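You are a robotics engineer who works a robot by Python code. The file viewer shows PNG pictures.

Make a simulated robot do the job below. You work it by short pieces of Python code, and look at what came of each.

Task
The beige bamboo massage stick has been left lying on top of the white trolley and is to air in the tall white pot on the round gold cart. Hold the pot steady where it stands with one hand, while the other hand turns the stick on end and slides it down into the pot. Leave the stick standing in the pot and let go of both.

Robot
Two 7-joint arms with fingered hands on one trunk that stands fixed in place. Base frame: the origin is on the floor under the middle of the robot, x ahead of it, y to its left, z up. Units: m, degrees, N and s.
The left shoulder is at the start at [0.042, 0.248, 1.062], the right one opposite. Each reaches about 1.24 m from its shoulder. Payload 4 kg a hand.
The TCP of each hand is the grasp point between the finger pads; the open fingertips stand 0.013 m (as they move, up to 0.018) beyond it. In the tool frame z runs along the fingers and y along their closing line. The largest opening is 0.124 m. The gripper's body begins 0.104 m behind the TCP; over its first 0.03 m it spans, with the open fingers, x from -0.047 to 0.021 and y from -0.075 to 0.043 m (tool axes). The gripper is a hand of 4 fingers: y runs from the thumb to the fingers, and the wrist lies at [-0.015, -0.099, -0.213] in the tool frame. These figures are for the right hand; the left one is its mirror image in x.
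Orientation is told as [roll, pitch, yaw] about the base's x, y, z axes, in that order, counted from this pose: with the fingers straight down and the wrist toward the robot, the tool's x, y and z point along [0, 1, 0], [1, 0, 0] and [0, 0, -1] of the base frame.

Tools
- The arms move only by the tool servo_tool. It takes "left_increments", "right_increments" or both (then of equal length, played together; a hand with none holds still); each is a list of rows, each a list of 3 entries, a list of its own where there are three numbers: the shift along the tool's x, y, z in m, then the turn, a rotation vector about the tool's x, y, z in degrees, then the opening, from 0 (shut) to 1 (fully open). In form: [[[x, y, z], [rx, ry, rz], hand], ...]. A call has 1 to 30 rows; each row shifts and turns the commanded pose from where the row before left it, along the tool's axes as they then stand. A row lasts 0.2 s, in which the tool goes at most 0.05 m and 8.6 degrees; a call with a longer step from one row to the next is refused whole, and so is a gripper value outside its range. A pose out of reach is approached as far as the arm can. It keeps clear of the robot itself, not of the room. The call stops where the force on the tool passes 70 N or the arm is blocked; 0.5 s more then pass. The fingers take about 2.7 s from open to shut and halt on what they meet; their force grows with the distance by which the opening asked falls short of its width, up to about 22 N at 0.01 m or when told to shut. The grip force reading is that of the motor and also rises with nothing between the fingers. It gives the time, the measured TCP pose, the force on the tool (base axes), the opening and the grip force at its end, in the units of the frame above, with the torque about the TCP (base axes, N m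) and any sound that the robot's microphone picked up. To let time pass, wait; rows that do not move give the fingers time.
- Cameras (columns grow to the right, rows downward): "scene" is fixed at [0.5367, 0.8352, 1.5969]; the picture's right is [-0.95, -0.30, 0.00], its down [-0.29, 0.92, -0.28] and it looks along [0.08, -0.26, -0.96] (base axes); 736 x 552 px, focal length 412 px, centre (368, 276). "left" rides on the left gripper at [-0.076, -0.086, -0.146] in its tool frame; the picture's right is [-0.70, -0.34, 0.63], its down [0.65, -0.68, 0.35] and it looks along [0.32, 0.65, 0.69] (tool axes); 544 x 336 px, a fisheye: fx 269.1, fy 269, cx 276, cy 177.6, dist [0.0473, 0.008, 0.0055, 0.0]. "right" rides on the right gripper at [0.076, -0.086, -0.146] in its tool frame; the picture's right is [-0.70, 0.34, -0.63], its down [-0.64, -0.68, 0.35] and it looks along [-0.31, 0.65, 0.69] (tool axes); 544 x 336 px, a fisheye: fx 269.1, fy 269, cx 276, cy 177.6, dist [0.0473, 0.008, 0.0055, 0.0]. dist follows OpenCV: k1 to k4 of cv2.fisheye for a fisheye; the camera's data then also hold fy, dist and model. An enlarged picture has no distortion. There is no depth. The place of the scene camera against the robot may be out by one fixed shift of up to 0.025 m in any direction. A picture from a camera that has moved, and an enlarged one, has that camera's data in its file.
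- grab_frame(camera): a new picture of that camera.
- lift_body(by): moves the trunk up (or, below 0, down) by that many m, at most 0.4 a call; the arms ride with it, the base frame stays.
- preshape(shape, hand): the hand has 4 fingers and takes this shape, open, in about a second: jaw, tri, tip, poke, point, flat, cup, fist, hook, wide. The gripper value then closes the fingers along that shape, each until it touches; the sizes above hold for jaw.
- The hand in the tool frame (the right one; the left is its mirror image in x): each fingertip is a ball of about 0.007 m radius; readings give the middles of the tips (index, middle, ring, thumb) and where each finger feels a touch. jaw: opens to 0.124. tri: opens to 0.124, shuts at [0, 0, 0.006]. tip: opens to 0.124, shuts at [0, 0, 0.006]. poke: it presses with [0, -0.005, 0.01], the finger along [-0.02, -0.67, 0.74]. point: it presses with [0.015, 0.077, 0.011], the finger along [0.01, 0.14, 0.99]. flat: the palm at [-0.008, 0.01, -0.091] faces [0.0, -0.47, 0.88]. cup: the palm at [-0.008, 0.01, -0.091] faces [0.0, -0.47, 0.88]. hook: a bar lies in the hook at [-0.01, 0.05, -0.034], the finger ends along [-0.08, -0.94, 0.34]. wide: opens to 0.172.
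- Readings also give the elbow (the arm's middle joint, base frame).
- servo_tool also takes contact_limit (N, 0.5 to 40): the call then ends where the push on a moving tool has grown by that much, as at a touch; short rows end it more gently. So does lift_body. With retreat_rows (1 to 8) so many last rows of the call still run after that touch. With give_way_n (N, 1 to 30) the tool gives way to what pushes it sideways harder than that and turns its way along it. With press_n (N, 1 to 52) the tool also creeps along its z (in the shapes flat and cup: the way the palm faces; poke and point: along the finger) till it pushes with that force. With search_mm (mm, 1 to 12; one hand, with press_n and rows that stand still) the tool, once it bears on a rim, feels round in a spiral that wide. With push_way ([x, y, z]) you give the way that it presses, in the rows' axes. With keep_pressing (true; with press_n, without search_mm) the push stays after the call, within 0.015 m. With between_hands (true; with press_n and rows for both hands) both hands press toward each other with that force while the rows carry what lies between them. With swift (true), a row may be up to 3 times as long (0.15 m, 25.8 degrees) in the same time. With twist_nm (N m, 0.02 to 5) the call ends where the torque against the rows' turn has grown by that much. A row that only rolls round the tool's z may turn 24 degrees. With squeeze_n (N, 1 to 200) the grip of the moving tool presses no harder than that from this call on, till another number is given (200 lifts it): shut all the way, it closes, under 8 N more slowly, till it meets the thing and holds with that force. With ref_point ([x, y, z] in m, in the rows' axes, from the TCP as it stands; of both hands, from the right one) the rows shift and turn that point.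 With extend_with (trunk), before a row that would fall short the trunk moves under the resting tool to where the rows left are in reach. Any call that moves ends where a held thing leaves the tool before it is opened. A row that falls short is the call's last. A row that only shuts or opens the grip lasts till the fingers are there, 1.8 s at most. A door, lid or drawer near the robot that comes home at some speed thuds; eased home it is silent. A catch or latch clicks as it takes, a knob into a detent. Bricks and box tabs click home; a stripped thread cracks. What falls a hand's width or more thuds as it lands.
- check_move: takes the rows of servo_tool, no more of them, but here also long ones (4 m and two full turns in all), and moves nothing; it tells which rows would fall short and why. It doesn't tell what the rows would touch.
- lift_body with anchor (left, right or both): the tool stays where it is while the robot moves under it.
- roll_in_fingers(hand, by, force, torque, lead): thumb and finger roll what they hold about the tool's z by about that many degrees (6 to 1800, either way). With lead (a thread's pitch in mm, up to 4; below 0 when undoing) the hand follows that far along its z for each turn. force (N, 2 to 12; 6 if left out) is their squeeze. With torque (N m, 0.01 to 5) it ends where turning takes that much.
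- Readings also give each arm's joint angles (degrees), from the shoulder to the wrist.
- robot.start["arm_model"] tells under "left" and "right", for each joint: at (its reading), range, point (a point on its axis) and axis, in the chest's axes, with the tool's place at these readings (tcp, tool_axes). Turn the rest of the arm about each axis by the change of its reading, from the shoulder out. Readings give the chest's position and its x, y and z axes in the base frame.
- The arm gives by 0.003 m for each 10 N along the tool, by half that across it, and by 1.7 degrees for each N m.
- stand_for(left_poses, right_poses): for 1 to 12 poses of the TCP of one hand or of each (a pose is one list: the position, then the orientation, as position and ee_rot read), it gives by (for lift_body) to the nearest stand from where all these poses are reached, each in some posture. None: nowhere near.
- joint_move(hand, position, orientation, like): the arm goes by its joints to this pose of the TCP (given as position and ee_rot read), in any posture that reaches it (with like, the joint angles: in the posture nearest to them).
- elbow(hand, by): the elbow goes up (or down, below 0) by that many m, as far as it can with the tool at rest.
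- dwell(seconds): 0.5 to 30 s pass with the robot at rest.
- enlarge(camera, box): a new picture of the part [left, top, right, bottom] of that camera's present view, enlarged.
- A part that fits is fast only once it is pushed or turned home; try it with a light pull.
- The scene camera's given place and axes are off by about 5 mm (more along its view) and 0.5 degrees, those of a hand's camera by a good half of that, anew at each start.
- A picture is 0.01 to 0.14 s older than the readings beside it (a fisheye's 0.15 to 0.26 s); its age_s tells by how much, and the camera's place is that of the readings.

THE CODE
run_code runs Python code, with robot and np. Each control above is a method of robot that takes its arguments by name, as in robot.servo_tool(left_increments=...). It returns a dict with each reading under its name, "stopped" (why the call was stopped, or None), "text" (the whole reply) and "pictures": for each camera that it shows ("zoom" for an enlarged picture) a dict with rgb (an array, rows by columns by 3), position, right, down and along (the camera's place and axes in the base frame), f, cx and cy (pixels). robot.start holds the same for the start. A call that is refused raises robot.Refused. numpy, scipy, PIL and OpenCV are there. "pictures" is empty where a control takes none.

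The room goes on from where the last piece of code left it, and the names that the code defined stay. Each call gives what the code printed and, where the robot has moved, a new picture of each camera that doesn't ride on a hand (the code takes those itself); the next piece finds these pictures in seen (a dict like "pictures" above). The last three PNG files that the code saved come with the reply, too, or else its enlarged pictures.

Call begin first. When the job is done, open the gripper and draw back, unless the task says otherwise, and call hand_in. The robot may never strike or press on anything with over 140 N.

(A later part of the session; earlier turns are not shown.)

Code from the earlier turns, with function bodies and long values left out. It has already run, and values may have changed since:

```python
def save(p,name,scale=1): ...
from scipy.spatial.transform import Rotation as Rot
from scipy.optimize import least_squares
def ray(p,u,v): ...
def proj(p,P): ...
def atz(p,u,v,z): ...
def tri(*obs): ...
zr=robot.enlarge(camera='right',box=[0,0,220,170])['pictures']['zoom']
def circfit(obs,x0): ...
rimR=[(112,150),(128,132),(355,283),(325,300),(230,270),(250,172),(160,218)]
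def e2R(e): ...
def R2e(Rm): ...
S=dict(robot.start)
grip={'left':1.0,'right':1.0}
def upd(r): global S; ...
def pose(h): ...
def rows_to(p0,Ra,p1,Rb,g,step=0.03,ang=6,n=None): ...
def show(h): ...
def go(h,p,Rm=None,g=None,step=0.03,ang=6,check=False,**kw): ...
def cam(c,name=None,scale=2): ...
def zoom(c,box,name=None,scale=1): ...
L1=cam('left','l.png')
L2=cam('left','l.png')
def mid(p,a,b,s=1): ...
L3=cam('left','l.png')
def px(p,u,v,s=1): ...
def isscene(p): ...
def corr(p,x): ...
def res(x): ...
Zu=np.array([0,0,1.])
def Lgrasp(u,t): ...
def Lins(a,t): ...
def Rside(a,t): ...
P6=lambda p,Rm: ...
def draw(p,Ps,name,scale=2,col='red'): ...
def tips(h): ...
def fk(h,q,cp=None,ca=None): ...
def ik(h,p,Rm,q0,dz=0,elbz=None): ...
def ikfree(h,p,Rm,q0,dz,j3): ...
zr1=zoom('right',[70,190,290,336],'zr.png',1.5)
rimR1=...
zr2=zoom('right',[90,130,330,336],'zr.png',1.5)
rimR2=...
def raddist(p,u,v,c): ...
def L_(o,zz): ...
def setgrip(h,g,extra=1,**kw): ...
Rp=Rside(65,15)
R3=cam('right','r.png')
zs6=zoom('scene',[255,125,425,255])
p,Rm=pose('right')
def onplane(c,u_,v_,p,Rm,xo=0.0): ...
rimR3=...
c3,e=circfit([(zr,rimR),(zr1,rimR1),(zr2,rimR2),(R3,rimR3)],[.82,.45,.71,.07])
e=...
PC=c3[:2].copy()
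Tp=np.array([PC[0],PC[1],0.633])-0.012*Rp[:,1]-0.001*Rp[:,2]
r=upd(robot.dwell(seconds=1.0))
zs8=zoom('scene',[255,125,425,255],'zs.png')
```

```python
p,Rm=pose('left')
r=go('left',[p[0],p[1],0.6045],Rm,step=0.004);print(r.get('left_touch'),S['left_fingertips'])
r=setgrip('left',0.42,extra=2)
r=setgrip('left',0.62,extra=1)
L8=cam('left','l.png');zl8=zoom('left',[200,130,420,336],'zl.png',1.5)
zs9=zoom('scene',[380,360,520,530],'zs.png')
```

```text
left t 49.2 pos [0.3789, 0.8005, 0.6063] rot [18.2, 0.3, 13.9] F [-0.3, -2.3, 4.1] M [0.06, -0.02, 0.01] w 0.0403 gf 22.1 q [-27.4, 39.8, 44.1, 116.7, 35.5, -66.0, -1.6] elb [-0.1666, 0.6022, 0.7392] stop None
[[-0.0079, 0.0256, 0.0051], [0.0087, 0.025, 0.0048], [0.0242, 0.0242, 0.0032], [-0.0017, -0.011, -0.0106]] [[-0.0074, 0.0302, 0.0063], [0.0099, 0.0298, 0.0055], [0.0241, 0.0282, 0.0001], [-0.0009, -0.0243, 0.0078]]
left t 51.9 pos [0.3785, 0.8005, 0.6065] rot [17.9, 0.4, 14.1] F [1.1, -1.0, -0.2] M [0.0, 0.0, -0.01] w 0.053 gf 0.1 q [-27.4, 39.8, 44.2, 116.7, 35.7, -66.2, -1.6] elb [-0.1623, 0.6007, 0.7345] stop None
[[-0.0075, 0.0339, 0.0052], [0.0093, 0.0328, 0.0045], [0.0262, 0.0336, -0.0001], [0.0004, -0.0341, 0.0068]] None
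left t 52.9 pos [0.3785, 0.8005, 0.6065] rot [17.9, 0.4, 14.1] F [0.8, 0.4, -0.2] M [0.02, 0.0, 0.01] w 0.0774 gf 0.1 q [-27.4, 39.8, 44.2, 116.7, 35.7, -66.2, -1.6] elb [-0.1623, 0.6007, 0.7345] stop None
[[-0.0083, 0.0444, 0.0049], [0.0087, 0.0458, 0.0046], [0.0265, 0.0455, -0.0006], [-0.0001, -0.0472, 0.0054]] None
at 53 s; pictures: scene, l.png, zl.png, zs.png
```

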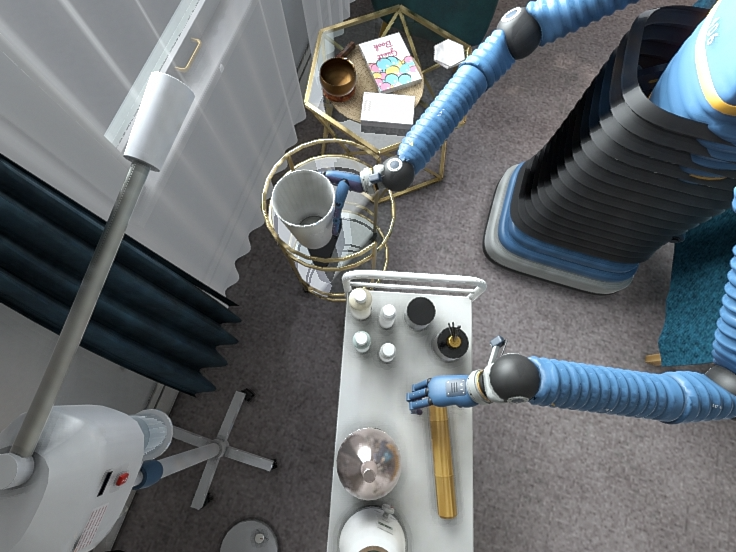

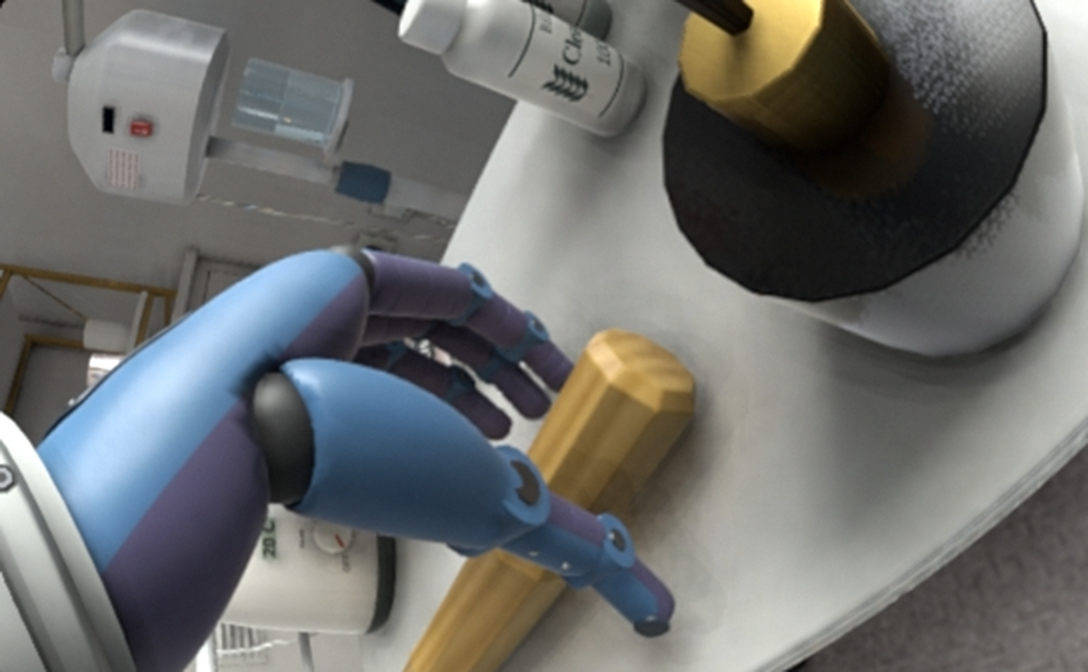

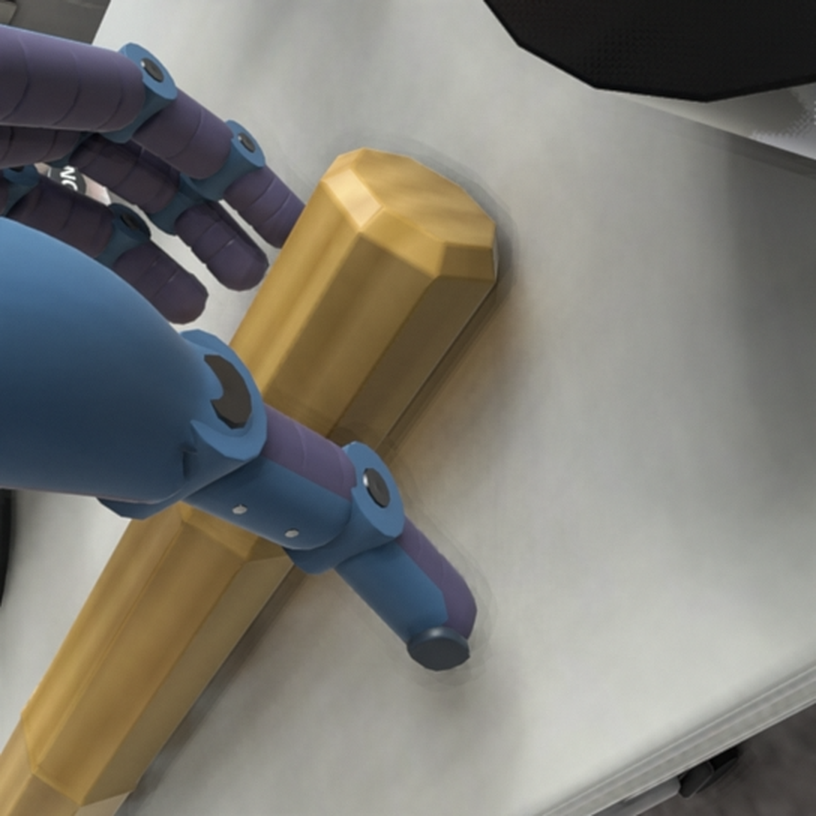

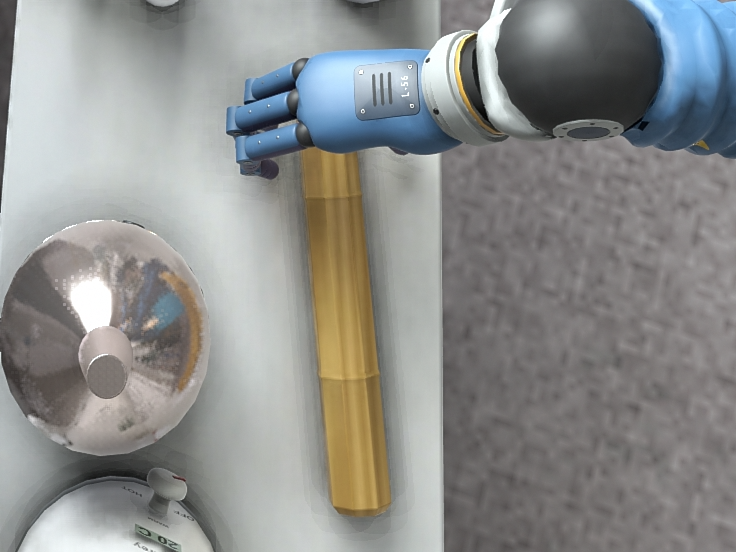

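```python
def potscene(c,ptsl,zz=0.712):
    P=np.array([atz(c,a,b,zz)[:2] for a,b in ptsl])
    s=least_squares(lambda x:np.hypot(*(P-x[:2]).T)-x[2],[.82,.45,.07]);return s.x
c_a=potscene(zs6,[(72,305),(105,218),(210,181),(310,220),(341,305),(310,380),(205,424),(110,390)])
c_b=potscene(zs8,[(79,314),(112,227),(217,190),(317,229),(348,314),(317,389),(212,433),(117,399)])
print(c_a,c_b,c_b-c_a)
PC2=PC+(c_b-c_a)[:2]
p,Rm=pose('right');print(Rm.T@(np.r_[PC2,0.632]-p))
for a in [(343,335),(337,365),(333,400),(337,455)]: print('closed .90',onplane(zs8,*a,p,Rm,0.003))
for a in [(350,335),(344,365),(340,408),(337,455)]: print('now',onplane(zs8,*a,p,Rm,0.003))
print(S['right_fingertips'],S['right_grip_force'],S['right_gripper_width'])
z_=zoom('scene',[310,185,370,245],'z.png')
```

```text
[0.8232 0.4507 0.0756] [0.8175 0.4548 0.0754] [-0.0056  0.004  -0.0002]
[0.0003 0.0052 0.0019]
closed .90 [ 0.003  -0.0288 -0.0611]
closed .90 [ 0.003  -0.038  -0.0454]
closed .90 [ 0.003  -0.0502 -0.0282]
closed .90 [ 0.003  -0.0742 -0.0053]
now [ 0.003  -0.0321 -0.0638]
now [ 0.003  -0.0413 -0.0481]
now [ 0.003  -0.0568 -0.0273]
now [ 0.003  -0.0742 -0.0053]
[[0.0083, 0.0815, -0.002], [-0.0091, 0.0808, -0.0021], [-0.0251, 0.0821, -0.0065], [0.0006, -0.08, -0.0041]] 0.1 0.149
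at 53 s; pictures: z.png
```

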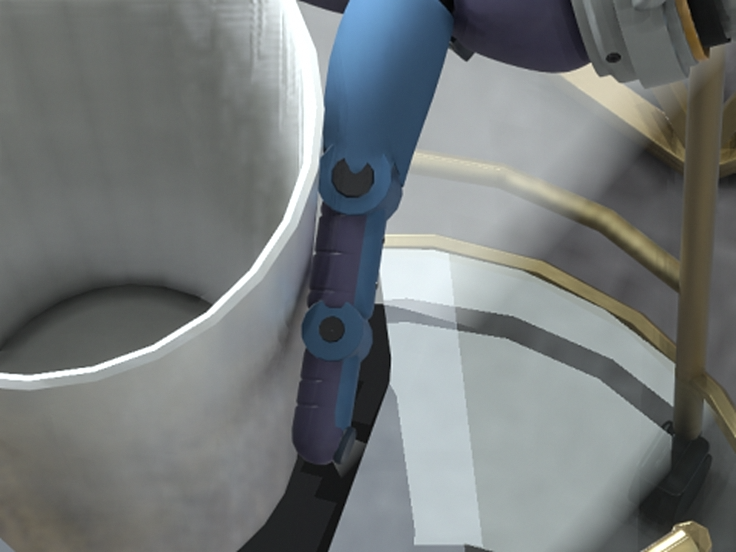

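```python
p,Rm=pose('right')
go('right',p-0.003*Rm[:,2]+0.001*Rm[:,1],Rm,step=0.003)
for g in (0.835,0.81):
    r=setgrip('right',g,extra=3,squeeze_n=7)
    if S['right_grip_force']>5: break
r=upd(robot.dwell(seconds=1.0));show('right');print(r.get('right_touch'),S['right_fingertips'])
zs8=zoom('scene',[255,125,425,255],'zs.png')
```

```text
right t 53.4 pos [0.8069, 0.458, 0.6336] rot [74.8, -0.1, -25.2] F [-0.9, -0.5, 0.7] M [0.01, 0.01, 0.0] w 0.149 gf 0.1 q [59.7, -8.9, -80.5, 62.8, -29.4, -43.2, 165.6] elb [0.4411, -0.1332, 0.7436] stop None
right t 55.0 pos [0.8068, 0.4583, 0.6336] rot [74.9, -0.1, -25.1] F [-0.2, 0.4, 0.0] M [0.0, -0.01, 0.0] w 0.1426 gf 0.0 q [59.7, -8.9, -80.5, 62.8, -29.4, -43.2, 165.6] elb [0.4411, -0.1332, 0.7436] stop None
[[0.0079, 0.0789, -0.0011], [-0.0088, 0.0796, -0.0014], [-0.0249, 0.0799, -0.0048], [0.001, -0.0761, -0.0015]] None
right t 56.3 pos [0.807, 0.4579, 0.6337] rot [74.9, 0.0, -25.1] F [2.2, -1.7, 0.3] M [0.03, 0.01, -0.02] w 0.1391 gf 0.0 q [59.7, -8.9, -80.5, 62.8, -29.4, -43.3, 165.6] elb [0.4411, -0.1332, 0.7436] stop None
[[0.008, 0.0778, 0.0001], [-0.0098, 0.0767, 0.0], [-0.0248, 0.0769, -0.005], [0.0008, -0.0766, -0.0033]] [[0.0092, 0.0724, -0.0055], None, None, None]
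right t 57.3 pos [0.807, 0.4582, 0.6338] rot [74.9, -0.1, -25.1] F [1.2, -1.6, 0.0] M [0.0, -0.02, 0.0] w 0.1392 gf 0.1 q [59.7, -8.9, -80.5, 62.7, -29.4, -43.2, 165.6] elb [0.4408, -0.1288, 0.7467] stop None
[[0.0088, 0.0704, -0.0041], None, None, None] [[0.0081, 0.0751, 0.0012], [-0.0098, 0.0767, 0.0], [-0.0248, 0.0769, -0.005], [0.0008, -0.0766, -0.0033]]
at 57 s; pictures: scene, zs.png
```

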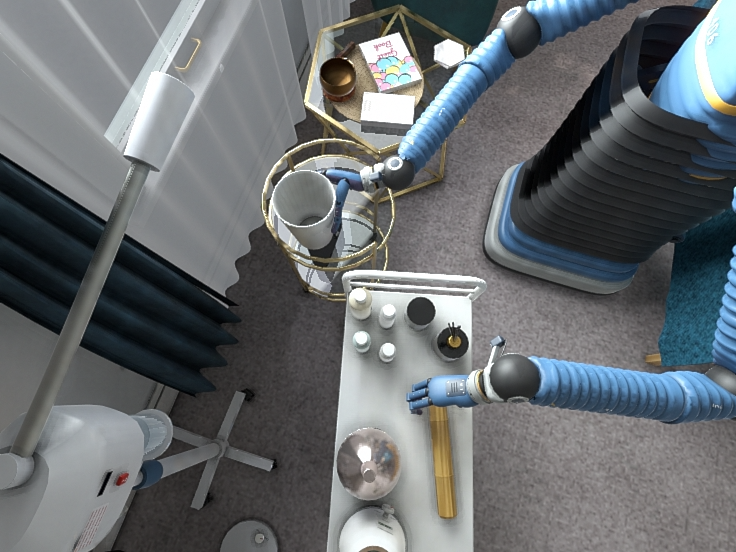

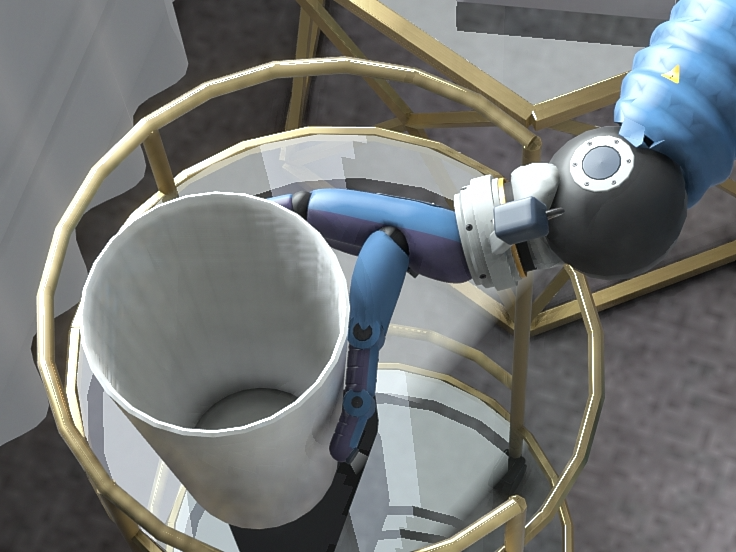

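```python
p,Rm=pose('right')
go('right',p+0.003*Rm[:,1]+0.002*Rm[:,2],Rm,step=0.004)
for g in (0.775,0.74,0.70):
    r=setgrip('right',g,extra=3,squeeze_n=7)
    if S['right_grip_force']>6 or r['stopped']: break
r=upd(robot.dwell(seconds=1.5));show('right');print(r.get('right_touch'),S['right_fingertips'])
zs8=zoom('scene',[255,125,425,255],'zs.png')
```

```text
right t 58.0 pos [0.8093, 0.4599, 0.6327] rot [74.7, -0.2, -25.0] F [-1.3, 0.2, 0.0] M [0.03, -0.03, -0.02] w 0.1389 gf 0.0 q [59.7, -9.1, -80.4, 62.3, -29.5, -42.8, 165.7] elb [0.4433, -0.1287, 0.7461] stop None
right t 59.5 pos [0.8096, 0.4594, 0.6327] rot [74.9, -0.1, -25.1] F [-1.1, -2.2, 1.3] M [0.02, -0.09, -0.04] w 0.1321 gf 2.6 q [59.7, -9.1, -80.4, 62.3, -29.5, -42.9, 165.7] elb [0.4433, -0.1287, 0.7461] stop None
[[0.0078, 0.0753, 0.0018], [-0.0093, 0.0744, 0.0021], [-0.0253, 0.0712, -0.0001], [0.0, -0.0722, 0.0003]] [[0.0089, 0.07, -0.004], [-0.0093, 0.0685, 0.0012], [-0.0236, 0.0647, 0.0019], [0.0046, -0.0486, -0.0378]]
right t 60.5 pos [0.8095, 0.4595, 0.6325] rot [74.8, -0.2, -25.2] F [0.9, -1.4, 0.3] M [-0.06, -0.05, -0.02] w 0.1329 gf 7.1 q [59.7, -9.1, -80.4, 62.2, -29.6, -42.9, 165.7] elb [0.4433, -0.1287, 0.7461] stop None
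[[0.0086, 0.0743, 0.0019], [-0.0093, 0.0744, 0.0021], [-0.0244, 0.0702, 0.0], [-0.0003, -0.0696, 0.0013]] [[0.0086, 0.07, -0.0026], [-0.0093, 0.0685, 0.0012], [-0.0237, 0.0652, 0.0023], [0.0019, -0.0581, -0.0196]]
right t 62.0 pos [0.8095, 0.4595, 0.6325] rot [74.8, -0.2, -25.2] F [-0.3, -1.2, 0.5] M [-0.04, -0.08, 0.0] w 0.1329 gf 7.0 q [59.7, -9.1, -80.4, 62.2, -29.6, -42.9, 165.7] elb [0.4433, -0.1287, 0.7461] stop None
[[0.0091, 0.0698, -0.0028], [-0.0091, 0.0678, 0.0009], [-0.0237, 0.0645, 0.0024], [0.002, -0.0585, -0.0193]] [[0.0086, 0.0743, 0.0019], [-0.0093, 0.0744, 0.0021], [-0.0244, 0.0702, 0.0], [-0.0003, -0.0696, 0.0013]]
at 62 s; pictures: scene, zs.png
```

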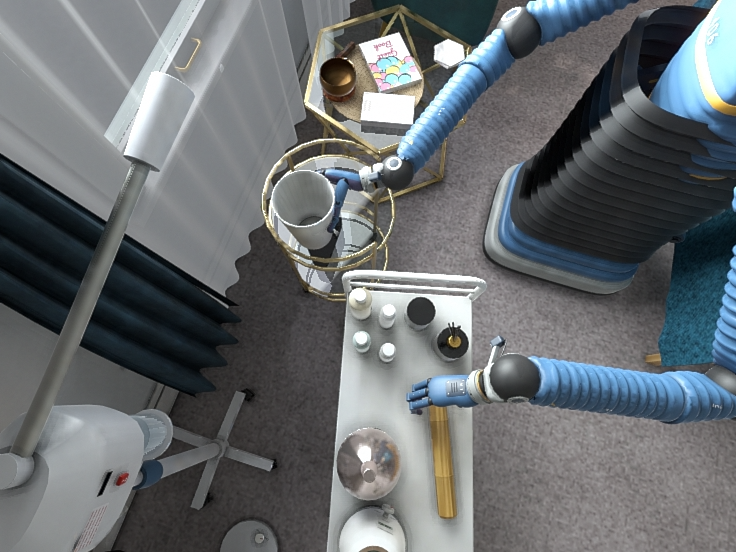

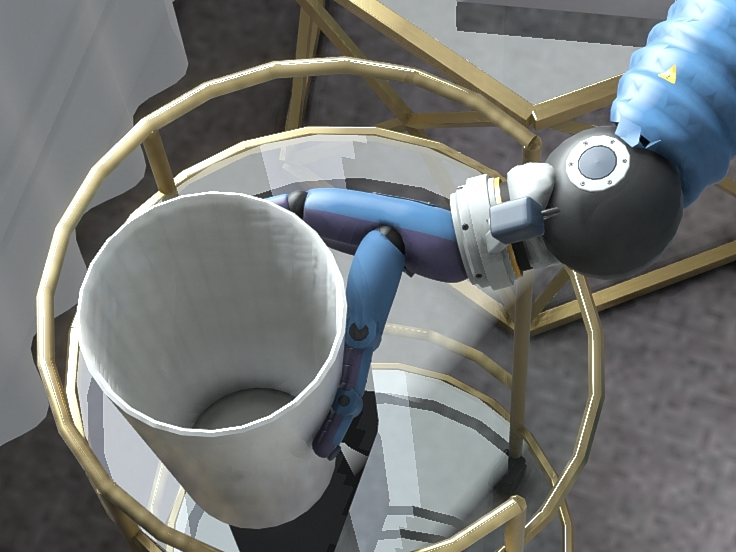

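```python
p,Rm=pose('left')
go('left',p+[0,0,0.035],Rm,step=0.012)
r=upd(robot.preshape(shape='tri',hand='left'));grip['left']=1.0
setgrip('left',0.62,extra=1)
off=np.array([0.003,0.001,0])
A=[atz(zs9,a,b,0.6045)+off for a,b in [(334,197),(350,377),(361,511)]];print(A)
u=(A[2]-A[0]);u/=np.linalg.norm(u);print(u)
L9=cam('left','l.png');zl9=zoom('left',[220,130,440,336],'zl.png',1.5)
show('right')
```

```text
left t 63.0 pos [0.3776, 0.7991, 0.6396] rot [17.9, 0.4, 14.1] F [0.1, 0.0, -0.4] M [-0.01, -0.04, -0.01] w 0.0774 gf 0.1 q [-27.8, 41.0, 46.8, 118.6, 37.7, -69.0, -1.4] elb [-0.162, 0.6096, 0.748] stop None
left t 65.7 pos [0.3775, 0.7991, 0.6392] rot [17.9, 0.4, 14.1] F [0.3, -0.6, 0.1] M [0.01, 0.02, 0.01] w 0.0761 gf 0.1 q [-27.8, 41.0, 46.7, 118.5, 37.7, -69.1, -1.3] elb [-0.162, 0.6096, 0.748] stop None
[[-0.0085, 0.0444, 0.0044], [0.0095, 0.045, 0.0057], [0.0246, -0.0109, -0.0668], [0.0001, -0.0453, 0.0045]] None
[array([0.3668, 0.842 , 0.6045]), array([0.3269, 0.9503, 0.6045]), array([0.2994, 1.0265, 0.6045])]
[-0.3432  0.9393  0.    ]
right t 65.7 pos [0.8095, 0.4596, 0.6325] rot [74.8, -0.2, -25.2] F [-1.4, -1.2, 0.7] M [-0.04, -0.07, -0.01] w 0.1329 gf 6.8 q [59.7, -9.1, -80.4, 62.2, -29.6, -42.9, 165.7] elb [0.4433, -0.1287, 0.7461] stop None
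at 66 s; pictures: scene, l.png, zl.png
```

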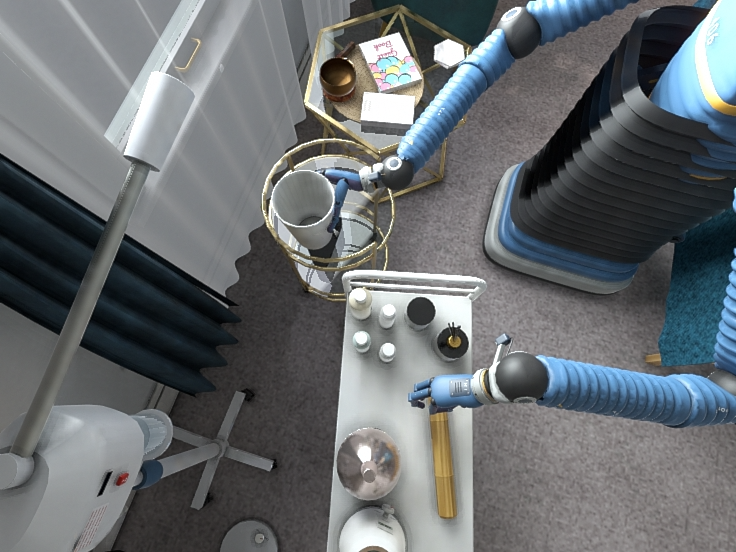

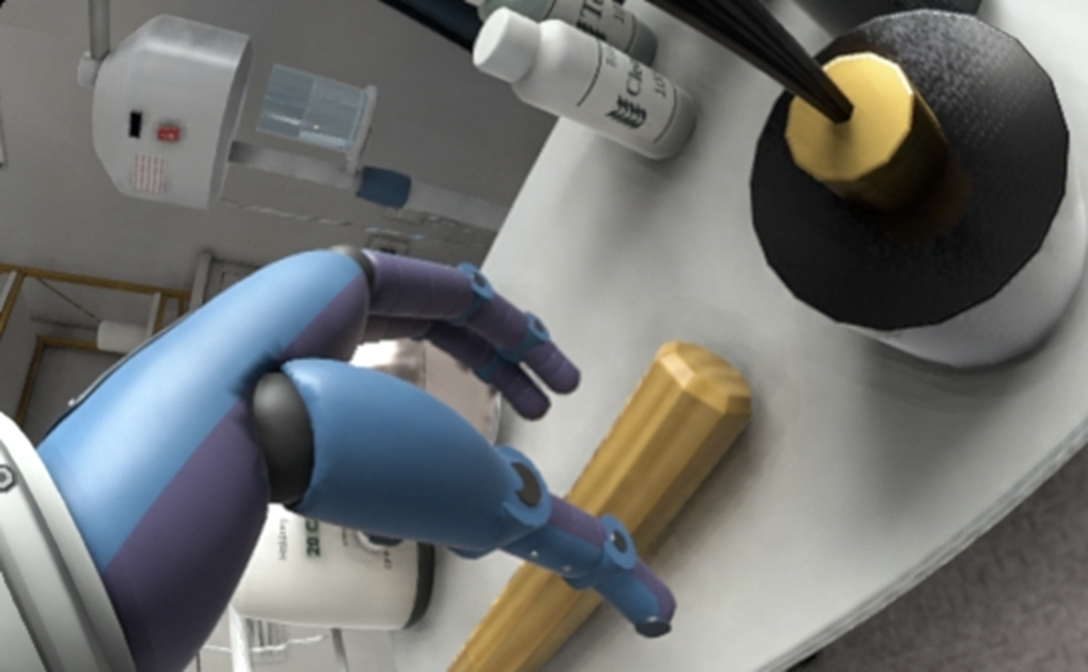

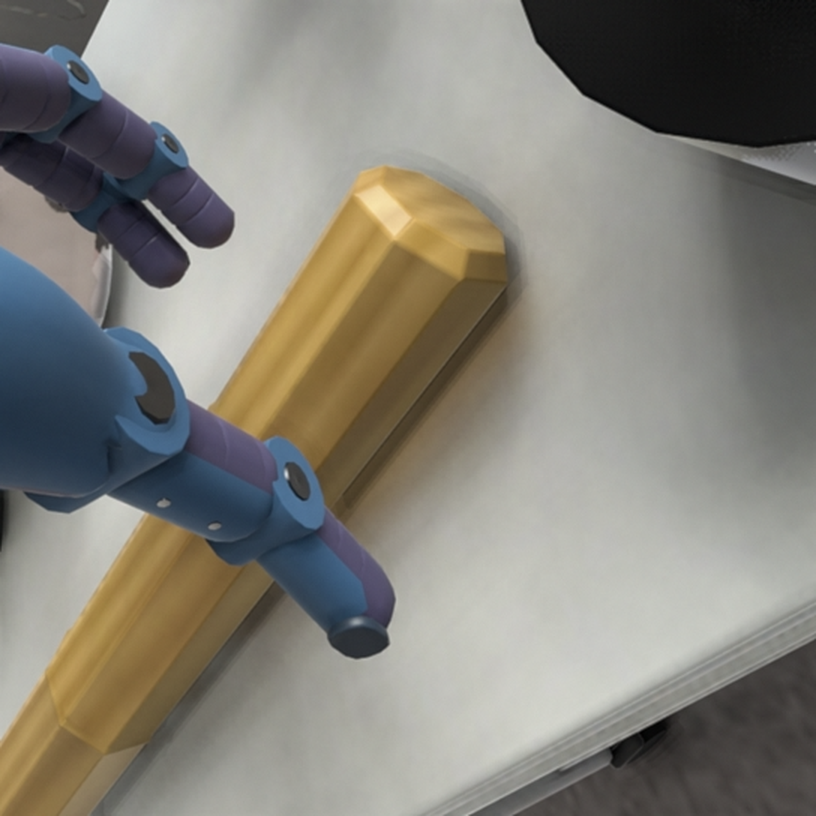

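```python
e0=L_(mid(zl9,(358,173),(508,282),1.5)[0],0.6045);e2=L_(mid(zl9,(46,672),(146,746),1.5)[0],0.6045);print(e0,e2,(e2-e0)/np.linalg.norm(e2-e0))
u=np.array([-0.338,0.941,0]);u/=np.linalg.norm(u)
w=np.cross(u,Zu)   # across the stick, toward the fingers
Rg=Rot.from_rotvec(u*np.radians(-4)).as_matrix()@Lgrasp(u,17)
print('y axis',Rg[:,1])
G=e0+0.041*u-0.003*w; G[2]=0.6035
E=e0+0.279*u; E[2]=0.587
print(G,E)
def arc(th,G,Rg,lift=0):
    Q=Rot.from_rotvec(-w*np.radians(th)).as_matrix()
    return E+Q@(G-E)+[0,0,lift],Q@Rg
def path_rows(p0,Ra,poses,g):
    rows=[]
    for p1,Rb in poses:
        rows+=rows_to(p0,Ra,p1,Rb,g,n=1);p0,Ra=p1,Rb
    return rows
q=np.array(S['left_joint angles'])
for th in range(0,91,15):
    a,B=arc(th,G,Rg); s=ik('left',a,B,q); q=s[0]; print(th,a,s)
p,Rm=pose('left')
print(robot.check_move(left_increments=path_rows(p,Rm,[arc(th,G,Rg) for th in range(0,91,5)],0.62))['text'])
```

```text
[0.3963 0.7603 0.6045] [0.3212 0.9511 0.6045] [-0.3662  0.9305  0.    ]
y axis [0.9388 0.3372 0.0698]
[0.3796 0.7979 0.6035] [0.3019 1.0229 0.587 ]
0 [0.3796 0.7979 0.6035] (array([-25.,  36.,  44., 117.,  30., -65.,   3.]), 0.0, 0.0, array([-0.16,  0.57,  0.71]), array([0.29, 0.71, 0.8 ]))
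15 [0.3754 0.8095 0.6645] (array([-24.,  38.,  53., 114.,  51., -70.,  -0.]), 0.0, 0.0, array([-0.15,  0.59,  0.72]), array([0.27, 0.78, 0.87]))
30 [0.366  0.8356 0.7203] (array([-21.,  40.,  61., 107.,  68., -77.,  -2.]), 0.0, 0.0, array([-0.13,  0.61,  0.73]), array([0.24, 0.85, 0.92]))
45 [0.3521 0.8745 0.767 ] (array([-17.,  44.,  67.,  97.,  81., -84.,  -3.]), 0.0, 0.0, array([-0.1 ,  0.63,  0.74]), array([0.21, 0.94, 0.94]))
60 [0.3345 0.9233 0.8014] (array([-13.,  48.,  71.,  83.,  92., -91.,  -3.]), 0.0, 0.0, array([-0.07,  0.66,  0.75]), array([0.18, 1.03, 0.94]))
75 [0.3146 0.9789 0.8212] (array([ -9.,  53.,  72.,  66., 100., -97.,  -3.]), 0.0, 0.0, array([-0.03,  0.69,  0.78]), array([0.15, 1.11, 0.92]))
90 [0.2935 1.0374 0.825 ] (array([  -2.,   61.,   70.,   42.,  106., -104.,   -6.]), 0.0, 0.0, array([0.01, 0.72, 0.84]), array([0.12, 1.19, 0.87]))
every row is in reach
left fingertips at the last pose, as now bent (base frame): [[0.34, 1.049, 0.831], [0.337, 1.054, 0.814], [0.257, 1.099, 0.821], [0.255, 1.015, 0.823]]
at 66 s; pictures: scene
```

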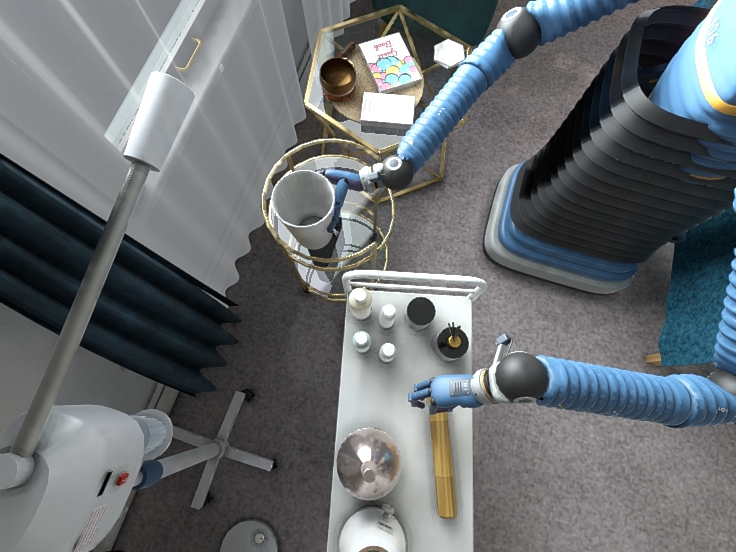

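```python
Q=np.array([[0.12,1.2,z_] for z_ in (0,0.2,0.4,0.6,0.8,0.9)]+[[0.05,1.28,z_] for z_ in (0,0.2,0.4,0.6,0.8,0.9)])
for n,c in (('L9',L9),('L3',L3),('L2',L2),('L1',L1)): print(n,proj(c,Q).round().tolist())
zq=zoom('left',[130,200,400,336]);print(proj(zq,Q).round().tolist());draw(zq,Q,'zq.png',1.5)
```

```text
L9 [[397.0, 357.0], [357.0, 381.0], [297.0, 412.0], [210.0, 445.0], [93.0, 471.0], [27.0, 478.0], [382.0, 379.0], [341.0, 405.0], [284.0, 435.0], [203.0, 466.0], [101.0, 491.0], [44.0, 499.0]]
L3 [[396.0, 373.0], [379.0, 389.0], [352.0, 412.0], [307.0, 446.0], [227.0, 494.0], [165.0, 523.0], [390.0, 398.0], [371.0, 419.0], [342.0, 447.0], [295.0, 485.0], [217.0, 538.0], [159.0, 570.0]]
L2 [[397.0, 346.0], [379.0, 358.0], [350.0, 375.0], [299.0, 401.0], [202.0, 438.0], [120.0, 458.0], [381.0, 369.0], [359.0, 384.0], [326.0, 406.0], [270.0, 436.0], [174.0, 474.0], [103.0, 494.0]]
L1 [[410.0, 373.0], [396.0, 389.0], [374.0, 412.0], [336.0, 446.0], [267.0, 499.0], [210.0, 535.0], [394.0, 393.0], [376.0, 412.0], [350.0, 438.0], [308.0, 475.0], [236.0, 526.0], [181.0, 557.0]]
[[544.0, 457.0], [464.0, 511.0], [343.0, 592.0], [140.0, 727.0], [-270.0, 1001.0], [-686.0, 1280.0], [520.0, 514.0], [437.0, 577.0], [315.0, 671.0], [113.0, 825.0], [-281.0, 1126.0], [-662.0, 1418.0]]
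at 66 s; pictures: zq.png
```

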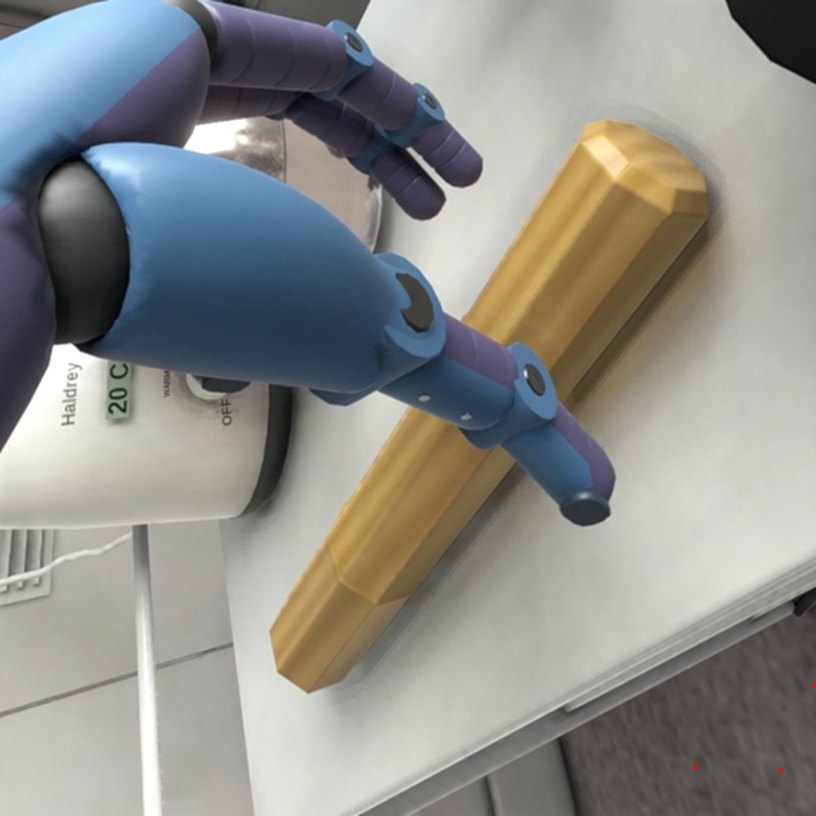

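```python
for a in [(562,745),(578,812)]: print(atz(zq,a[0]/1.5,a[1]/1.5,0))
print('trolley far edge',atz(zq,222/1.5,525/1.5,0.585),atz(zq,254/1.5,810/1.5,0.585))
print('far end ring',L_(mid(zq,(270,632),(315,690),1.5)[0],0.6045))
zq2=zoom('left',[60,260,330,336],'zq.png',1.5)
for a in [(10,0),(530,530)]: print(ray(zq2,*a)[1])
```

```text
[0.0556 1.6228 0.    ]
[-0.0126  1.6226  0.    ]
trolley far edge [0.3661 1.1886 0.585 ] [0.2234 1.1573 0.585 ]
far end ring [0.2924 1.0374 0.6045]
[0.5576 0.7989 0.2254]
[-0.3476  0.7561 -0.5544]
at 66 s; pictures: zq.png
```

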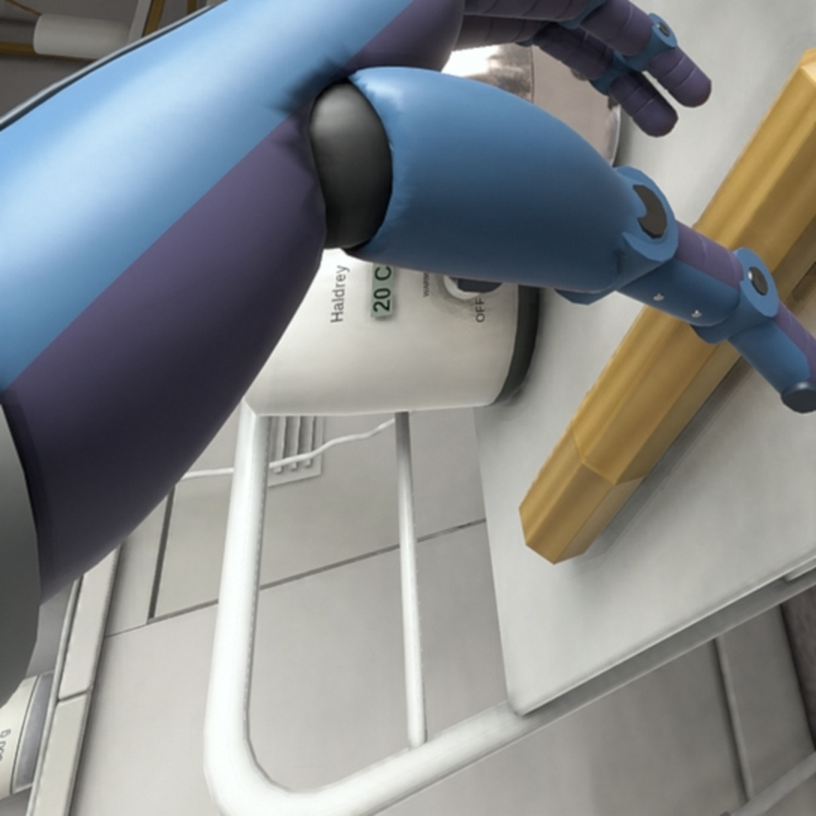

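```python
u=np.array([-0.350,0.937,0]);u/=np.linalg.norm(u);w=np.cross(u,Zu)
Rg=Rot.from_rotvec(u*np.radians(-4)).as_matrix()@Lgrasp(u,17)
e0=np.array([0.3955,0.761,0.6045])
G=e0+0.042*u-0.004*w; G[2]=0.6025
go('left',G+[0,0,0.03],Rg,step=0.01,ang=2)
r=go('left',G,Rg,step=0.003,contact_limit=3);print(r.get('left_touch'))
if r['stopped']:
    p,_=pose('left');go('left',p+[0,0,0.002],Rg)
r=setgrip('left',0.42)
r=setgrip('left',0.0,extra=4,squeeze_n=200)
La=cam('left','l.png');zla=zoom('left',[200,130,420,336],'zl.png',1.5)
show('right')
```

```text
left t 66.8 pos [0.3781, 0.7986, 0.6318] rot [17.0, -3.8, 20.4] F [0.1, -0.3, 0.0] M [0.01, 0.0, -0.01] w 0.0761 gf 0.2 q [-25.6, 37.5, 46.0, 119.4, 31.4, -68.1, 4.0] elb [-0.1602, 0.5873, 0.7205] stop None
left t 69.1 pos [0.378, 0.8006, 0.6036] rot [17.0, -4.1, 20.3] F [0.1, -0.2, 0.1] M [-0.03, 0.01, -0.02] w 0.0761 gf 0.1 q [-25.4, 35.9, 44.2, 117.8, 29.6, -65.0, 3.4] elb [-0.1651, 0.5704, 0.7107] stop None
None
left t 70.8 pos [0.3776, 0.7995, 0.6036] rot [17.2, -4.2, 20.2] F [-0.5, -0.1, 0.6] M [0.0, 0.02, 0.0] w 0.0531 gf 0.0 q [-25.4, 35.8, 44.2, 117.9, 29.6, -64.9, 3.4] elb [-0.1651, 0.5704, 0.7107] stop None
[[-0.0087, 0.0335, 0.0046], [0.0096, 0.0344, 0.0036], [0.0244, -0.0103, -0.0683], [0.0001, -0.0347, 0.0063]] None
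left t 72.4 pos [0.3776, 0.8, 0.604] rot [17.1, -4.3, 20.1] F [-0.8, 0.8, 2.7] M [0.0, 0.0, -0.09] w 0.0439 gf 22.4 q [-25.5, 35.8, 44.3, 117.9, 29.8, -64.8, 3.3] elb [-0.1652, 0.5747, 0.7108] stop None
[[-0.0092, 0.0307, 0.0052], [0.0081, 0.0314, 0.0053], [0.0238, -0.0085, -0.078], [0.0008, -0.0229, 0.0089]] [[-0.0092, 0.0268, 0.0035], [0.0078, 0.0267, 0.0054], None, [-0.0031, -0.0092, -0.0134]]
right t 72.4 pos [0.8096, 0.4597, 0.6325] rot [74.8, -0.2, -25.2] F [-0.6, -2.2, 1.0] M [-0.04, -0.08, -0.03] w 0.1328 gf 6.9 q [59.7, -9.1, -80.4, 62.1, -29.7, -42.9, 165.7] elb [0.4433, -0.1287, 0.7461] stop None
at 72 s; pictures: scene, l.png, zl.png
```

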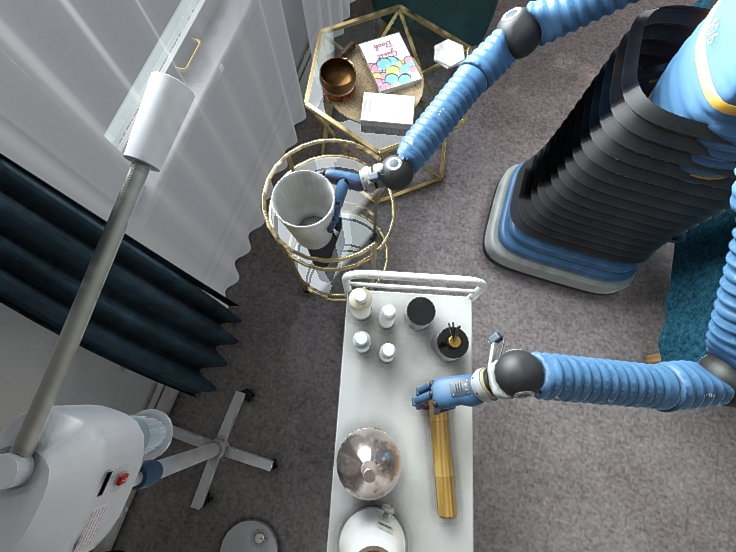

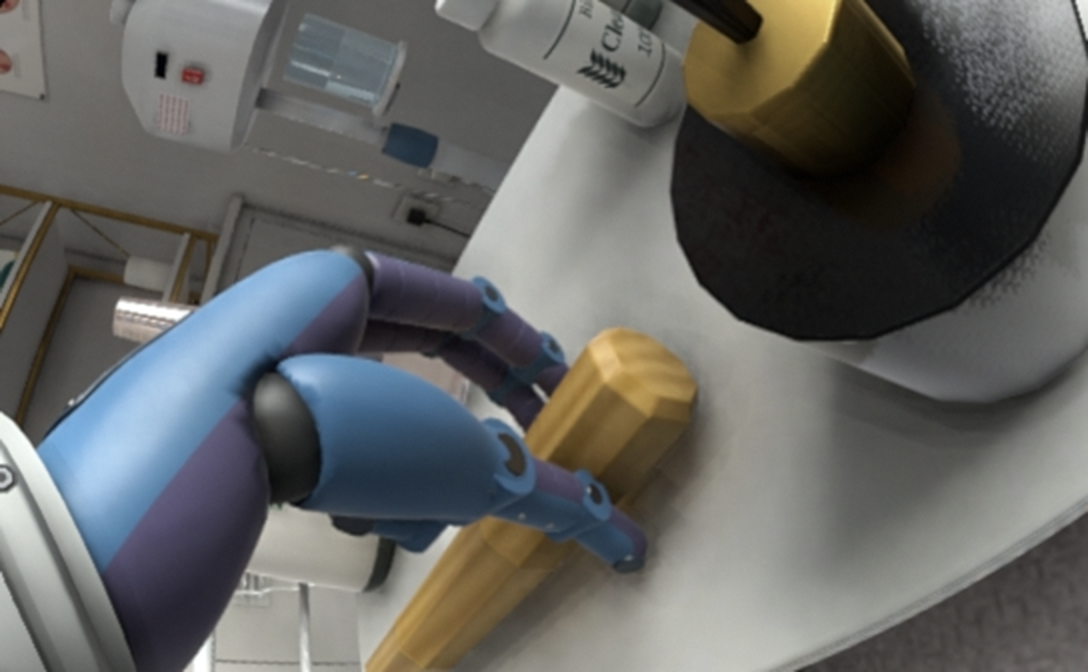

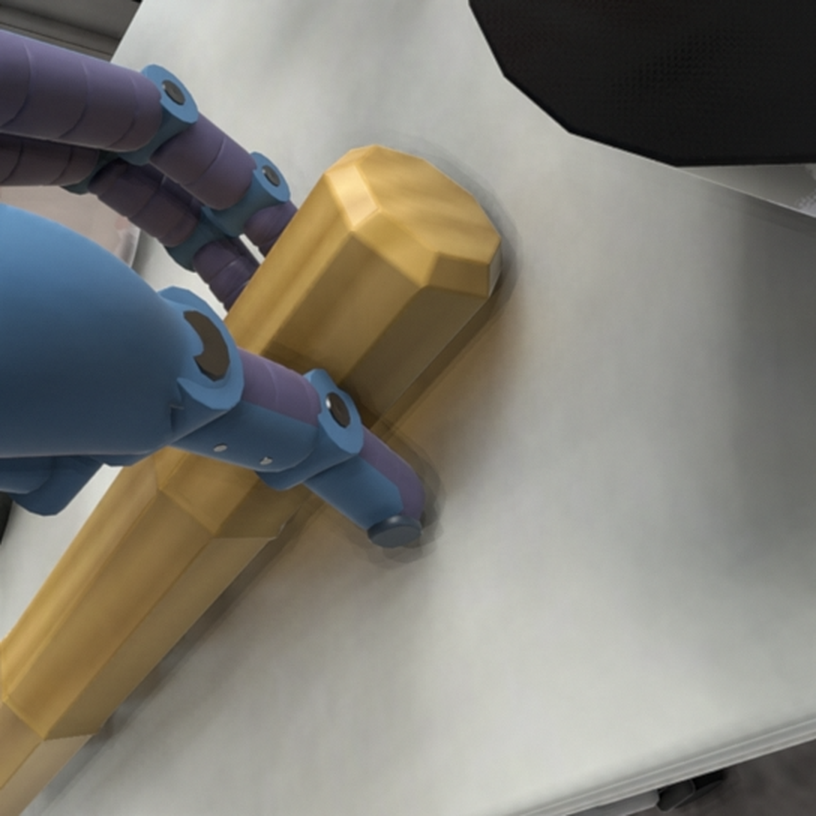

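```python
G0,Rg0=pose('left')
E=e0+0.281*u;E[2]=0.587
def run_arc(ths,lifts=None):
    p,Rm=pose('left')
    if lifts is None: lifts=[0]*len(ths)
    r=upd(robot.servo_tool(left_increments=path_rows(p,Rm,[arc(t,G0,Rg0,l) for t,l in zip(ths,lifts)],0.0)))
    show('left');print(r.get('left_touch'),S['left_fingertips']);show('right');print(r.get('right_touch'))
    return r
run_arc(np.arange(2,26.1,2))
Lb=cam('left','l.png');zlb=zoom('left',[200,130,420,336],'zl.png',1.5)
```

```text
left t 75.5 pos [0.367, 0.8292, 0.705] rot [-9.1, -3.6, 22.4] F [-0.7, 0.0, -0.5] M [-0.01, -0.04, -0.02] w 0.0439 gf 22.2 q [-23.9, 40.0, 60.2, 110.8, 63.9, -73.8, 0.1] elb [-0.1482, 0.608, 0.7346] stop None
[[-0.0091, 0.0272, 0.0041], [0.0075, 0.0269, 0.0052], None, [-0.0037, -0.0115, -0.0114]] [[-0.0092, 0.0307, 0.0052], [0.0081, 0.0314, 0.0053], [0.0236, -0.0053, -0.0801], [-0.0002, -0.022, 0.0082]]
right t 75.5 pos [0.8096, 0.4597, 0.6325] rot [74.9, -0.2, -25.1] F [-0.4, -0.5, 0.2] M [-0.04, -0.07, -0.05] w 0.1328 gf 7.0 q [59.7, -9.1, -80.4, 62.3, -29.7, -42.9, 165.7] elb [0.4433, -0.1326, 0.7478] stop None
[[0.0089, 0.0702, -0.0022], [-0.0086, 0.0684, 0.0015], [-0.024, 0.0653, 0.0022], [0.0017, -0.0591, -0.0187]]
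at 75 s; pictures: scene, l.png, zl.png
```

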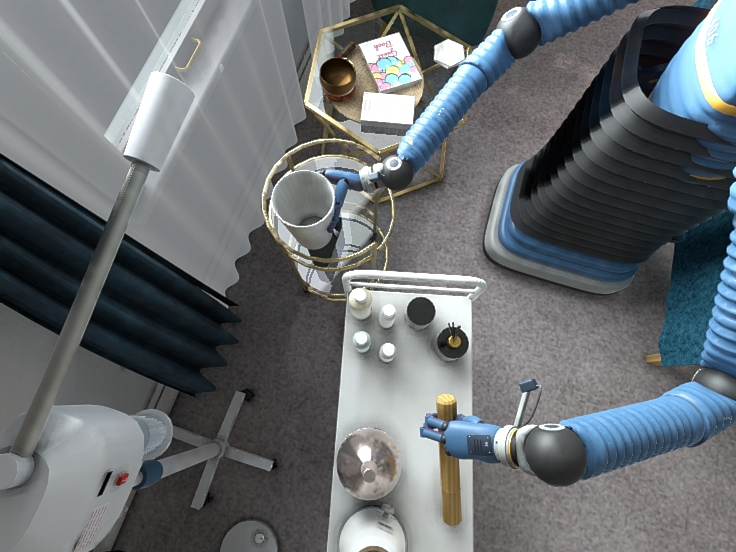

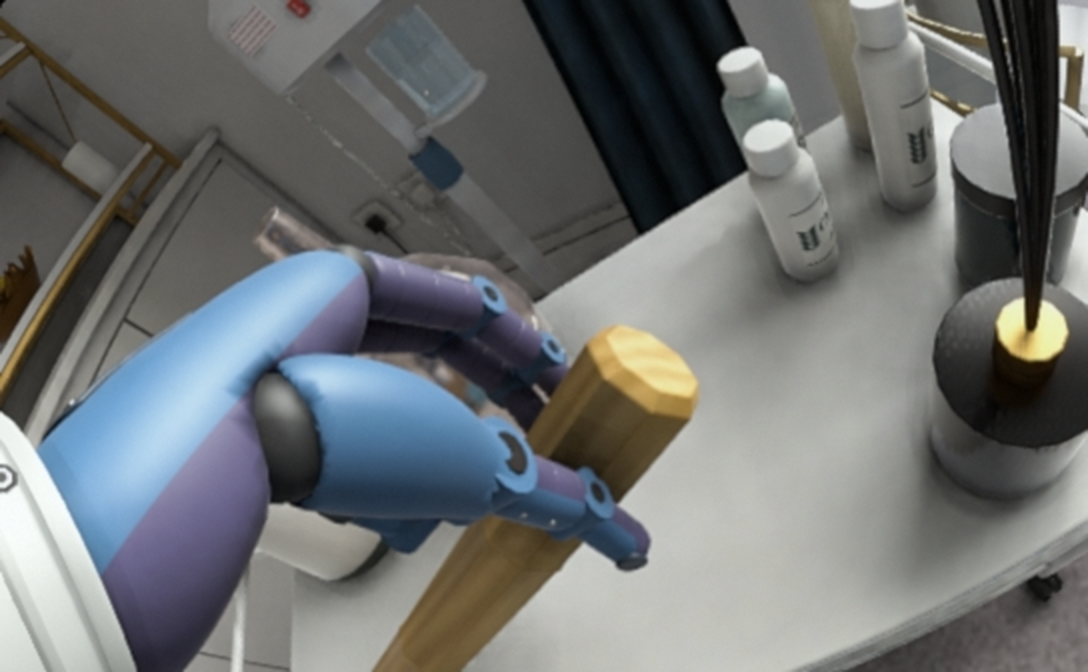

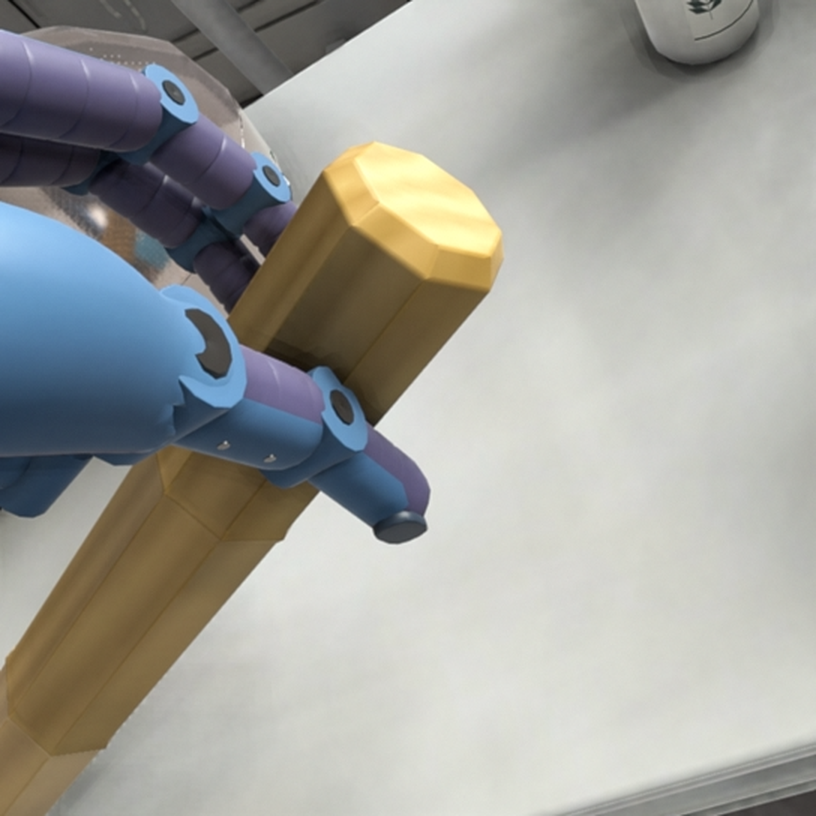

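```python
run_arc(np.arange(28,56.1,2))
Lb=cam('left');zlb=zoom('left',[200,130,420,336],'zl.png',1.5)
zs9=zoom('scene',[390,420,540,552],'zs.png')
```

```text
left t 78.9 pos [0.3355, 0.9104, 0.7952] rot [-38.8, -2.9, 23.8] F [-0.2, -0.7, -0.6] M [-0.05, -0.02, 0.01] w 0.0401 gf 22.0 q [-17.9, 46.5, 71.1, 89.2, 91.3, -86.2, -1.6] elb [-0.0998, 0.6504, 0.7601] stop None
[[-0.0082, 0.0264, 0.005], [0.0084, 0.0262, 0.0065], None, [-0.0023, -0.0111, -0.0113]] [[-0.0081, 0.0309, 0.0054], [0.0087, 0.03, 0.0057], [0.0236, -0.0053, -0.0801], [-0.0004, -0.0233, 0.0077]]
right t 78.9 pos [0.8096, 0.4597, 0.6324] rot [74.9, -0.2, -25.1] F [-0.7, -1.3, 0.5] M [-0.05, -0.08, 0.01] w 0.1328 gf 6.8 q [59.8, -9.0, -80.3, 62.5, -29.6, -43.0, 165.6] elb [0.4402, -0.1302, 0.7474] stop None
[[0.0094, 0.0707, -0.0029], [-0.0094, 0.0677, 0.0003], [-0.0239, 0.0648, 0.0021], [0.0024, -0.0588, -0.0182]]
at 79 s; pictures: scene, zl.png, zs.png
```

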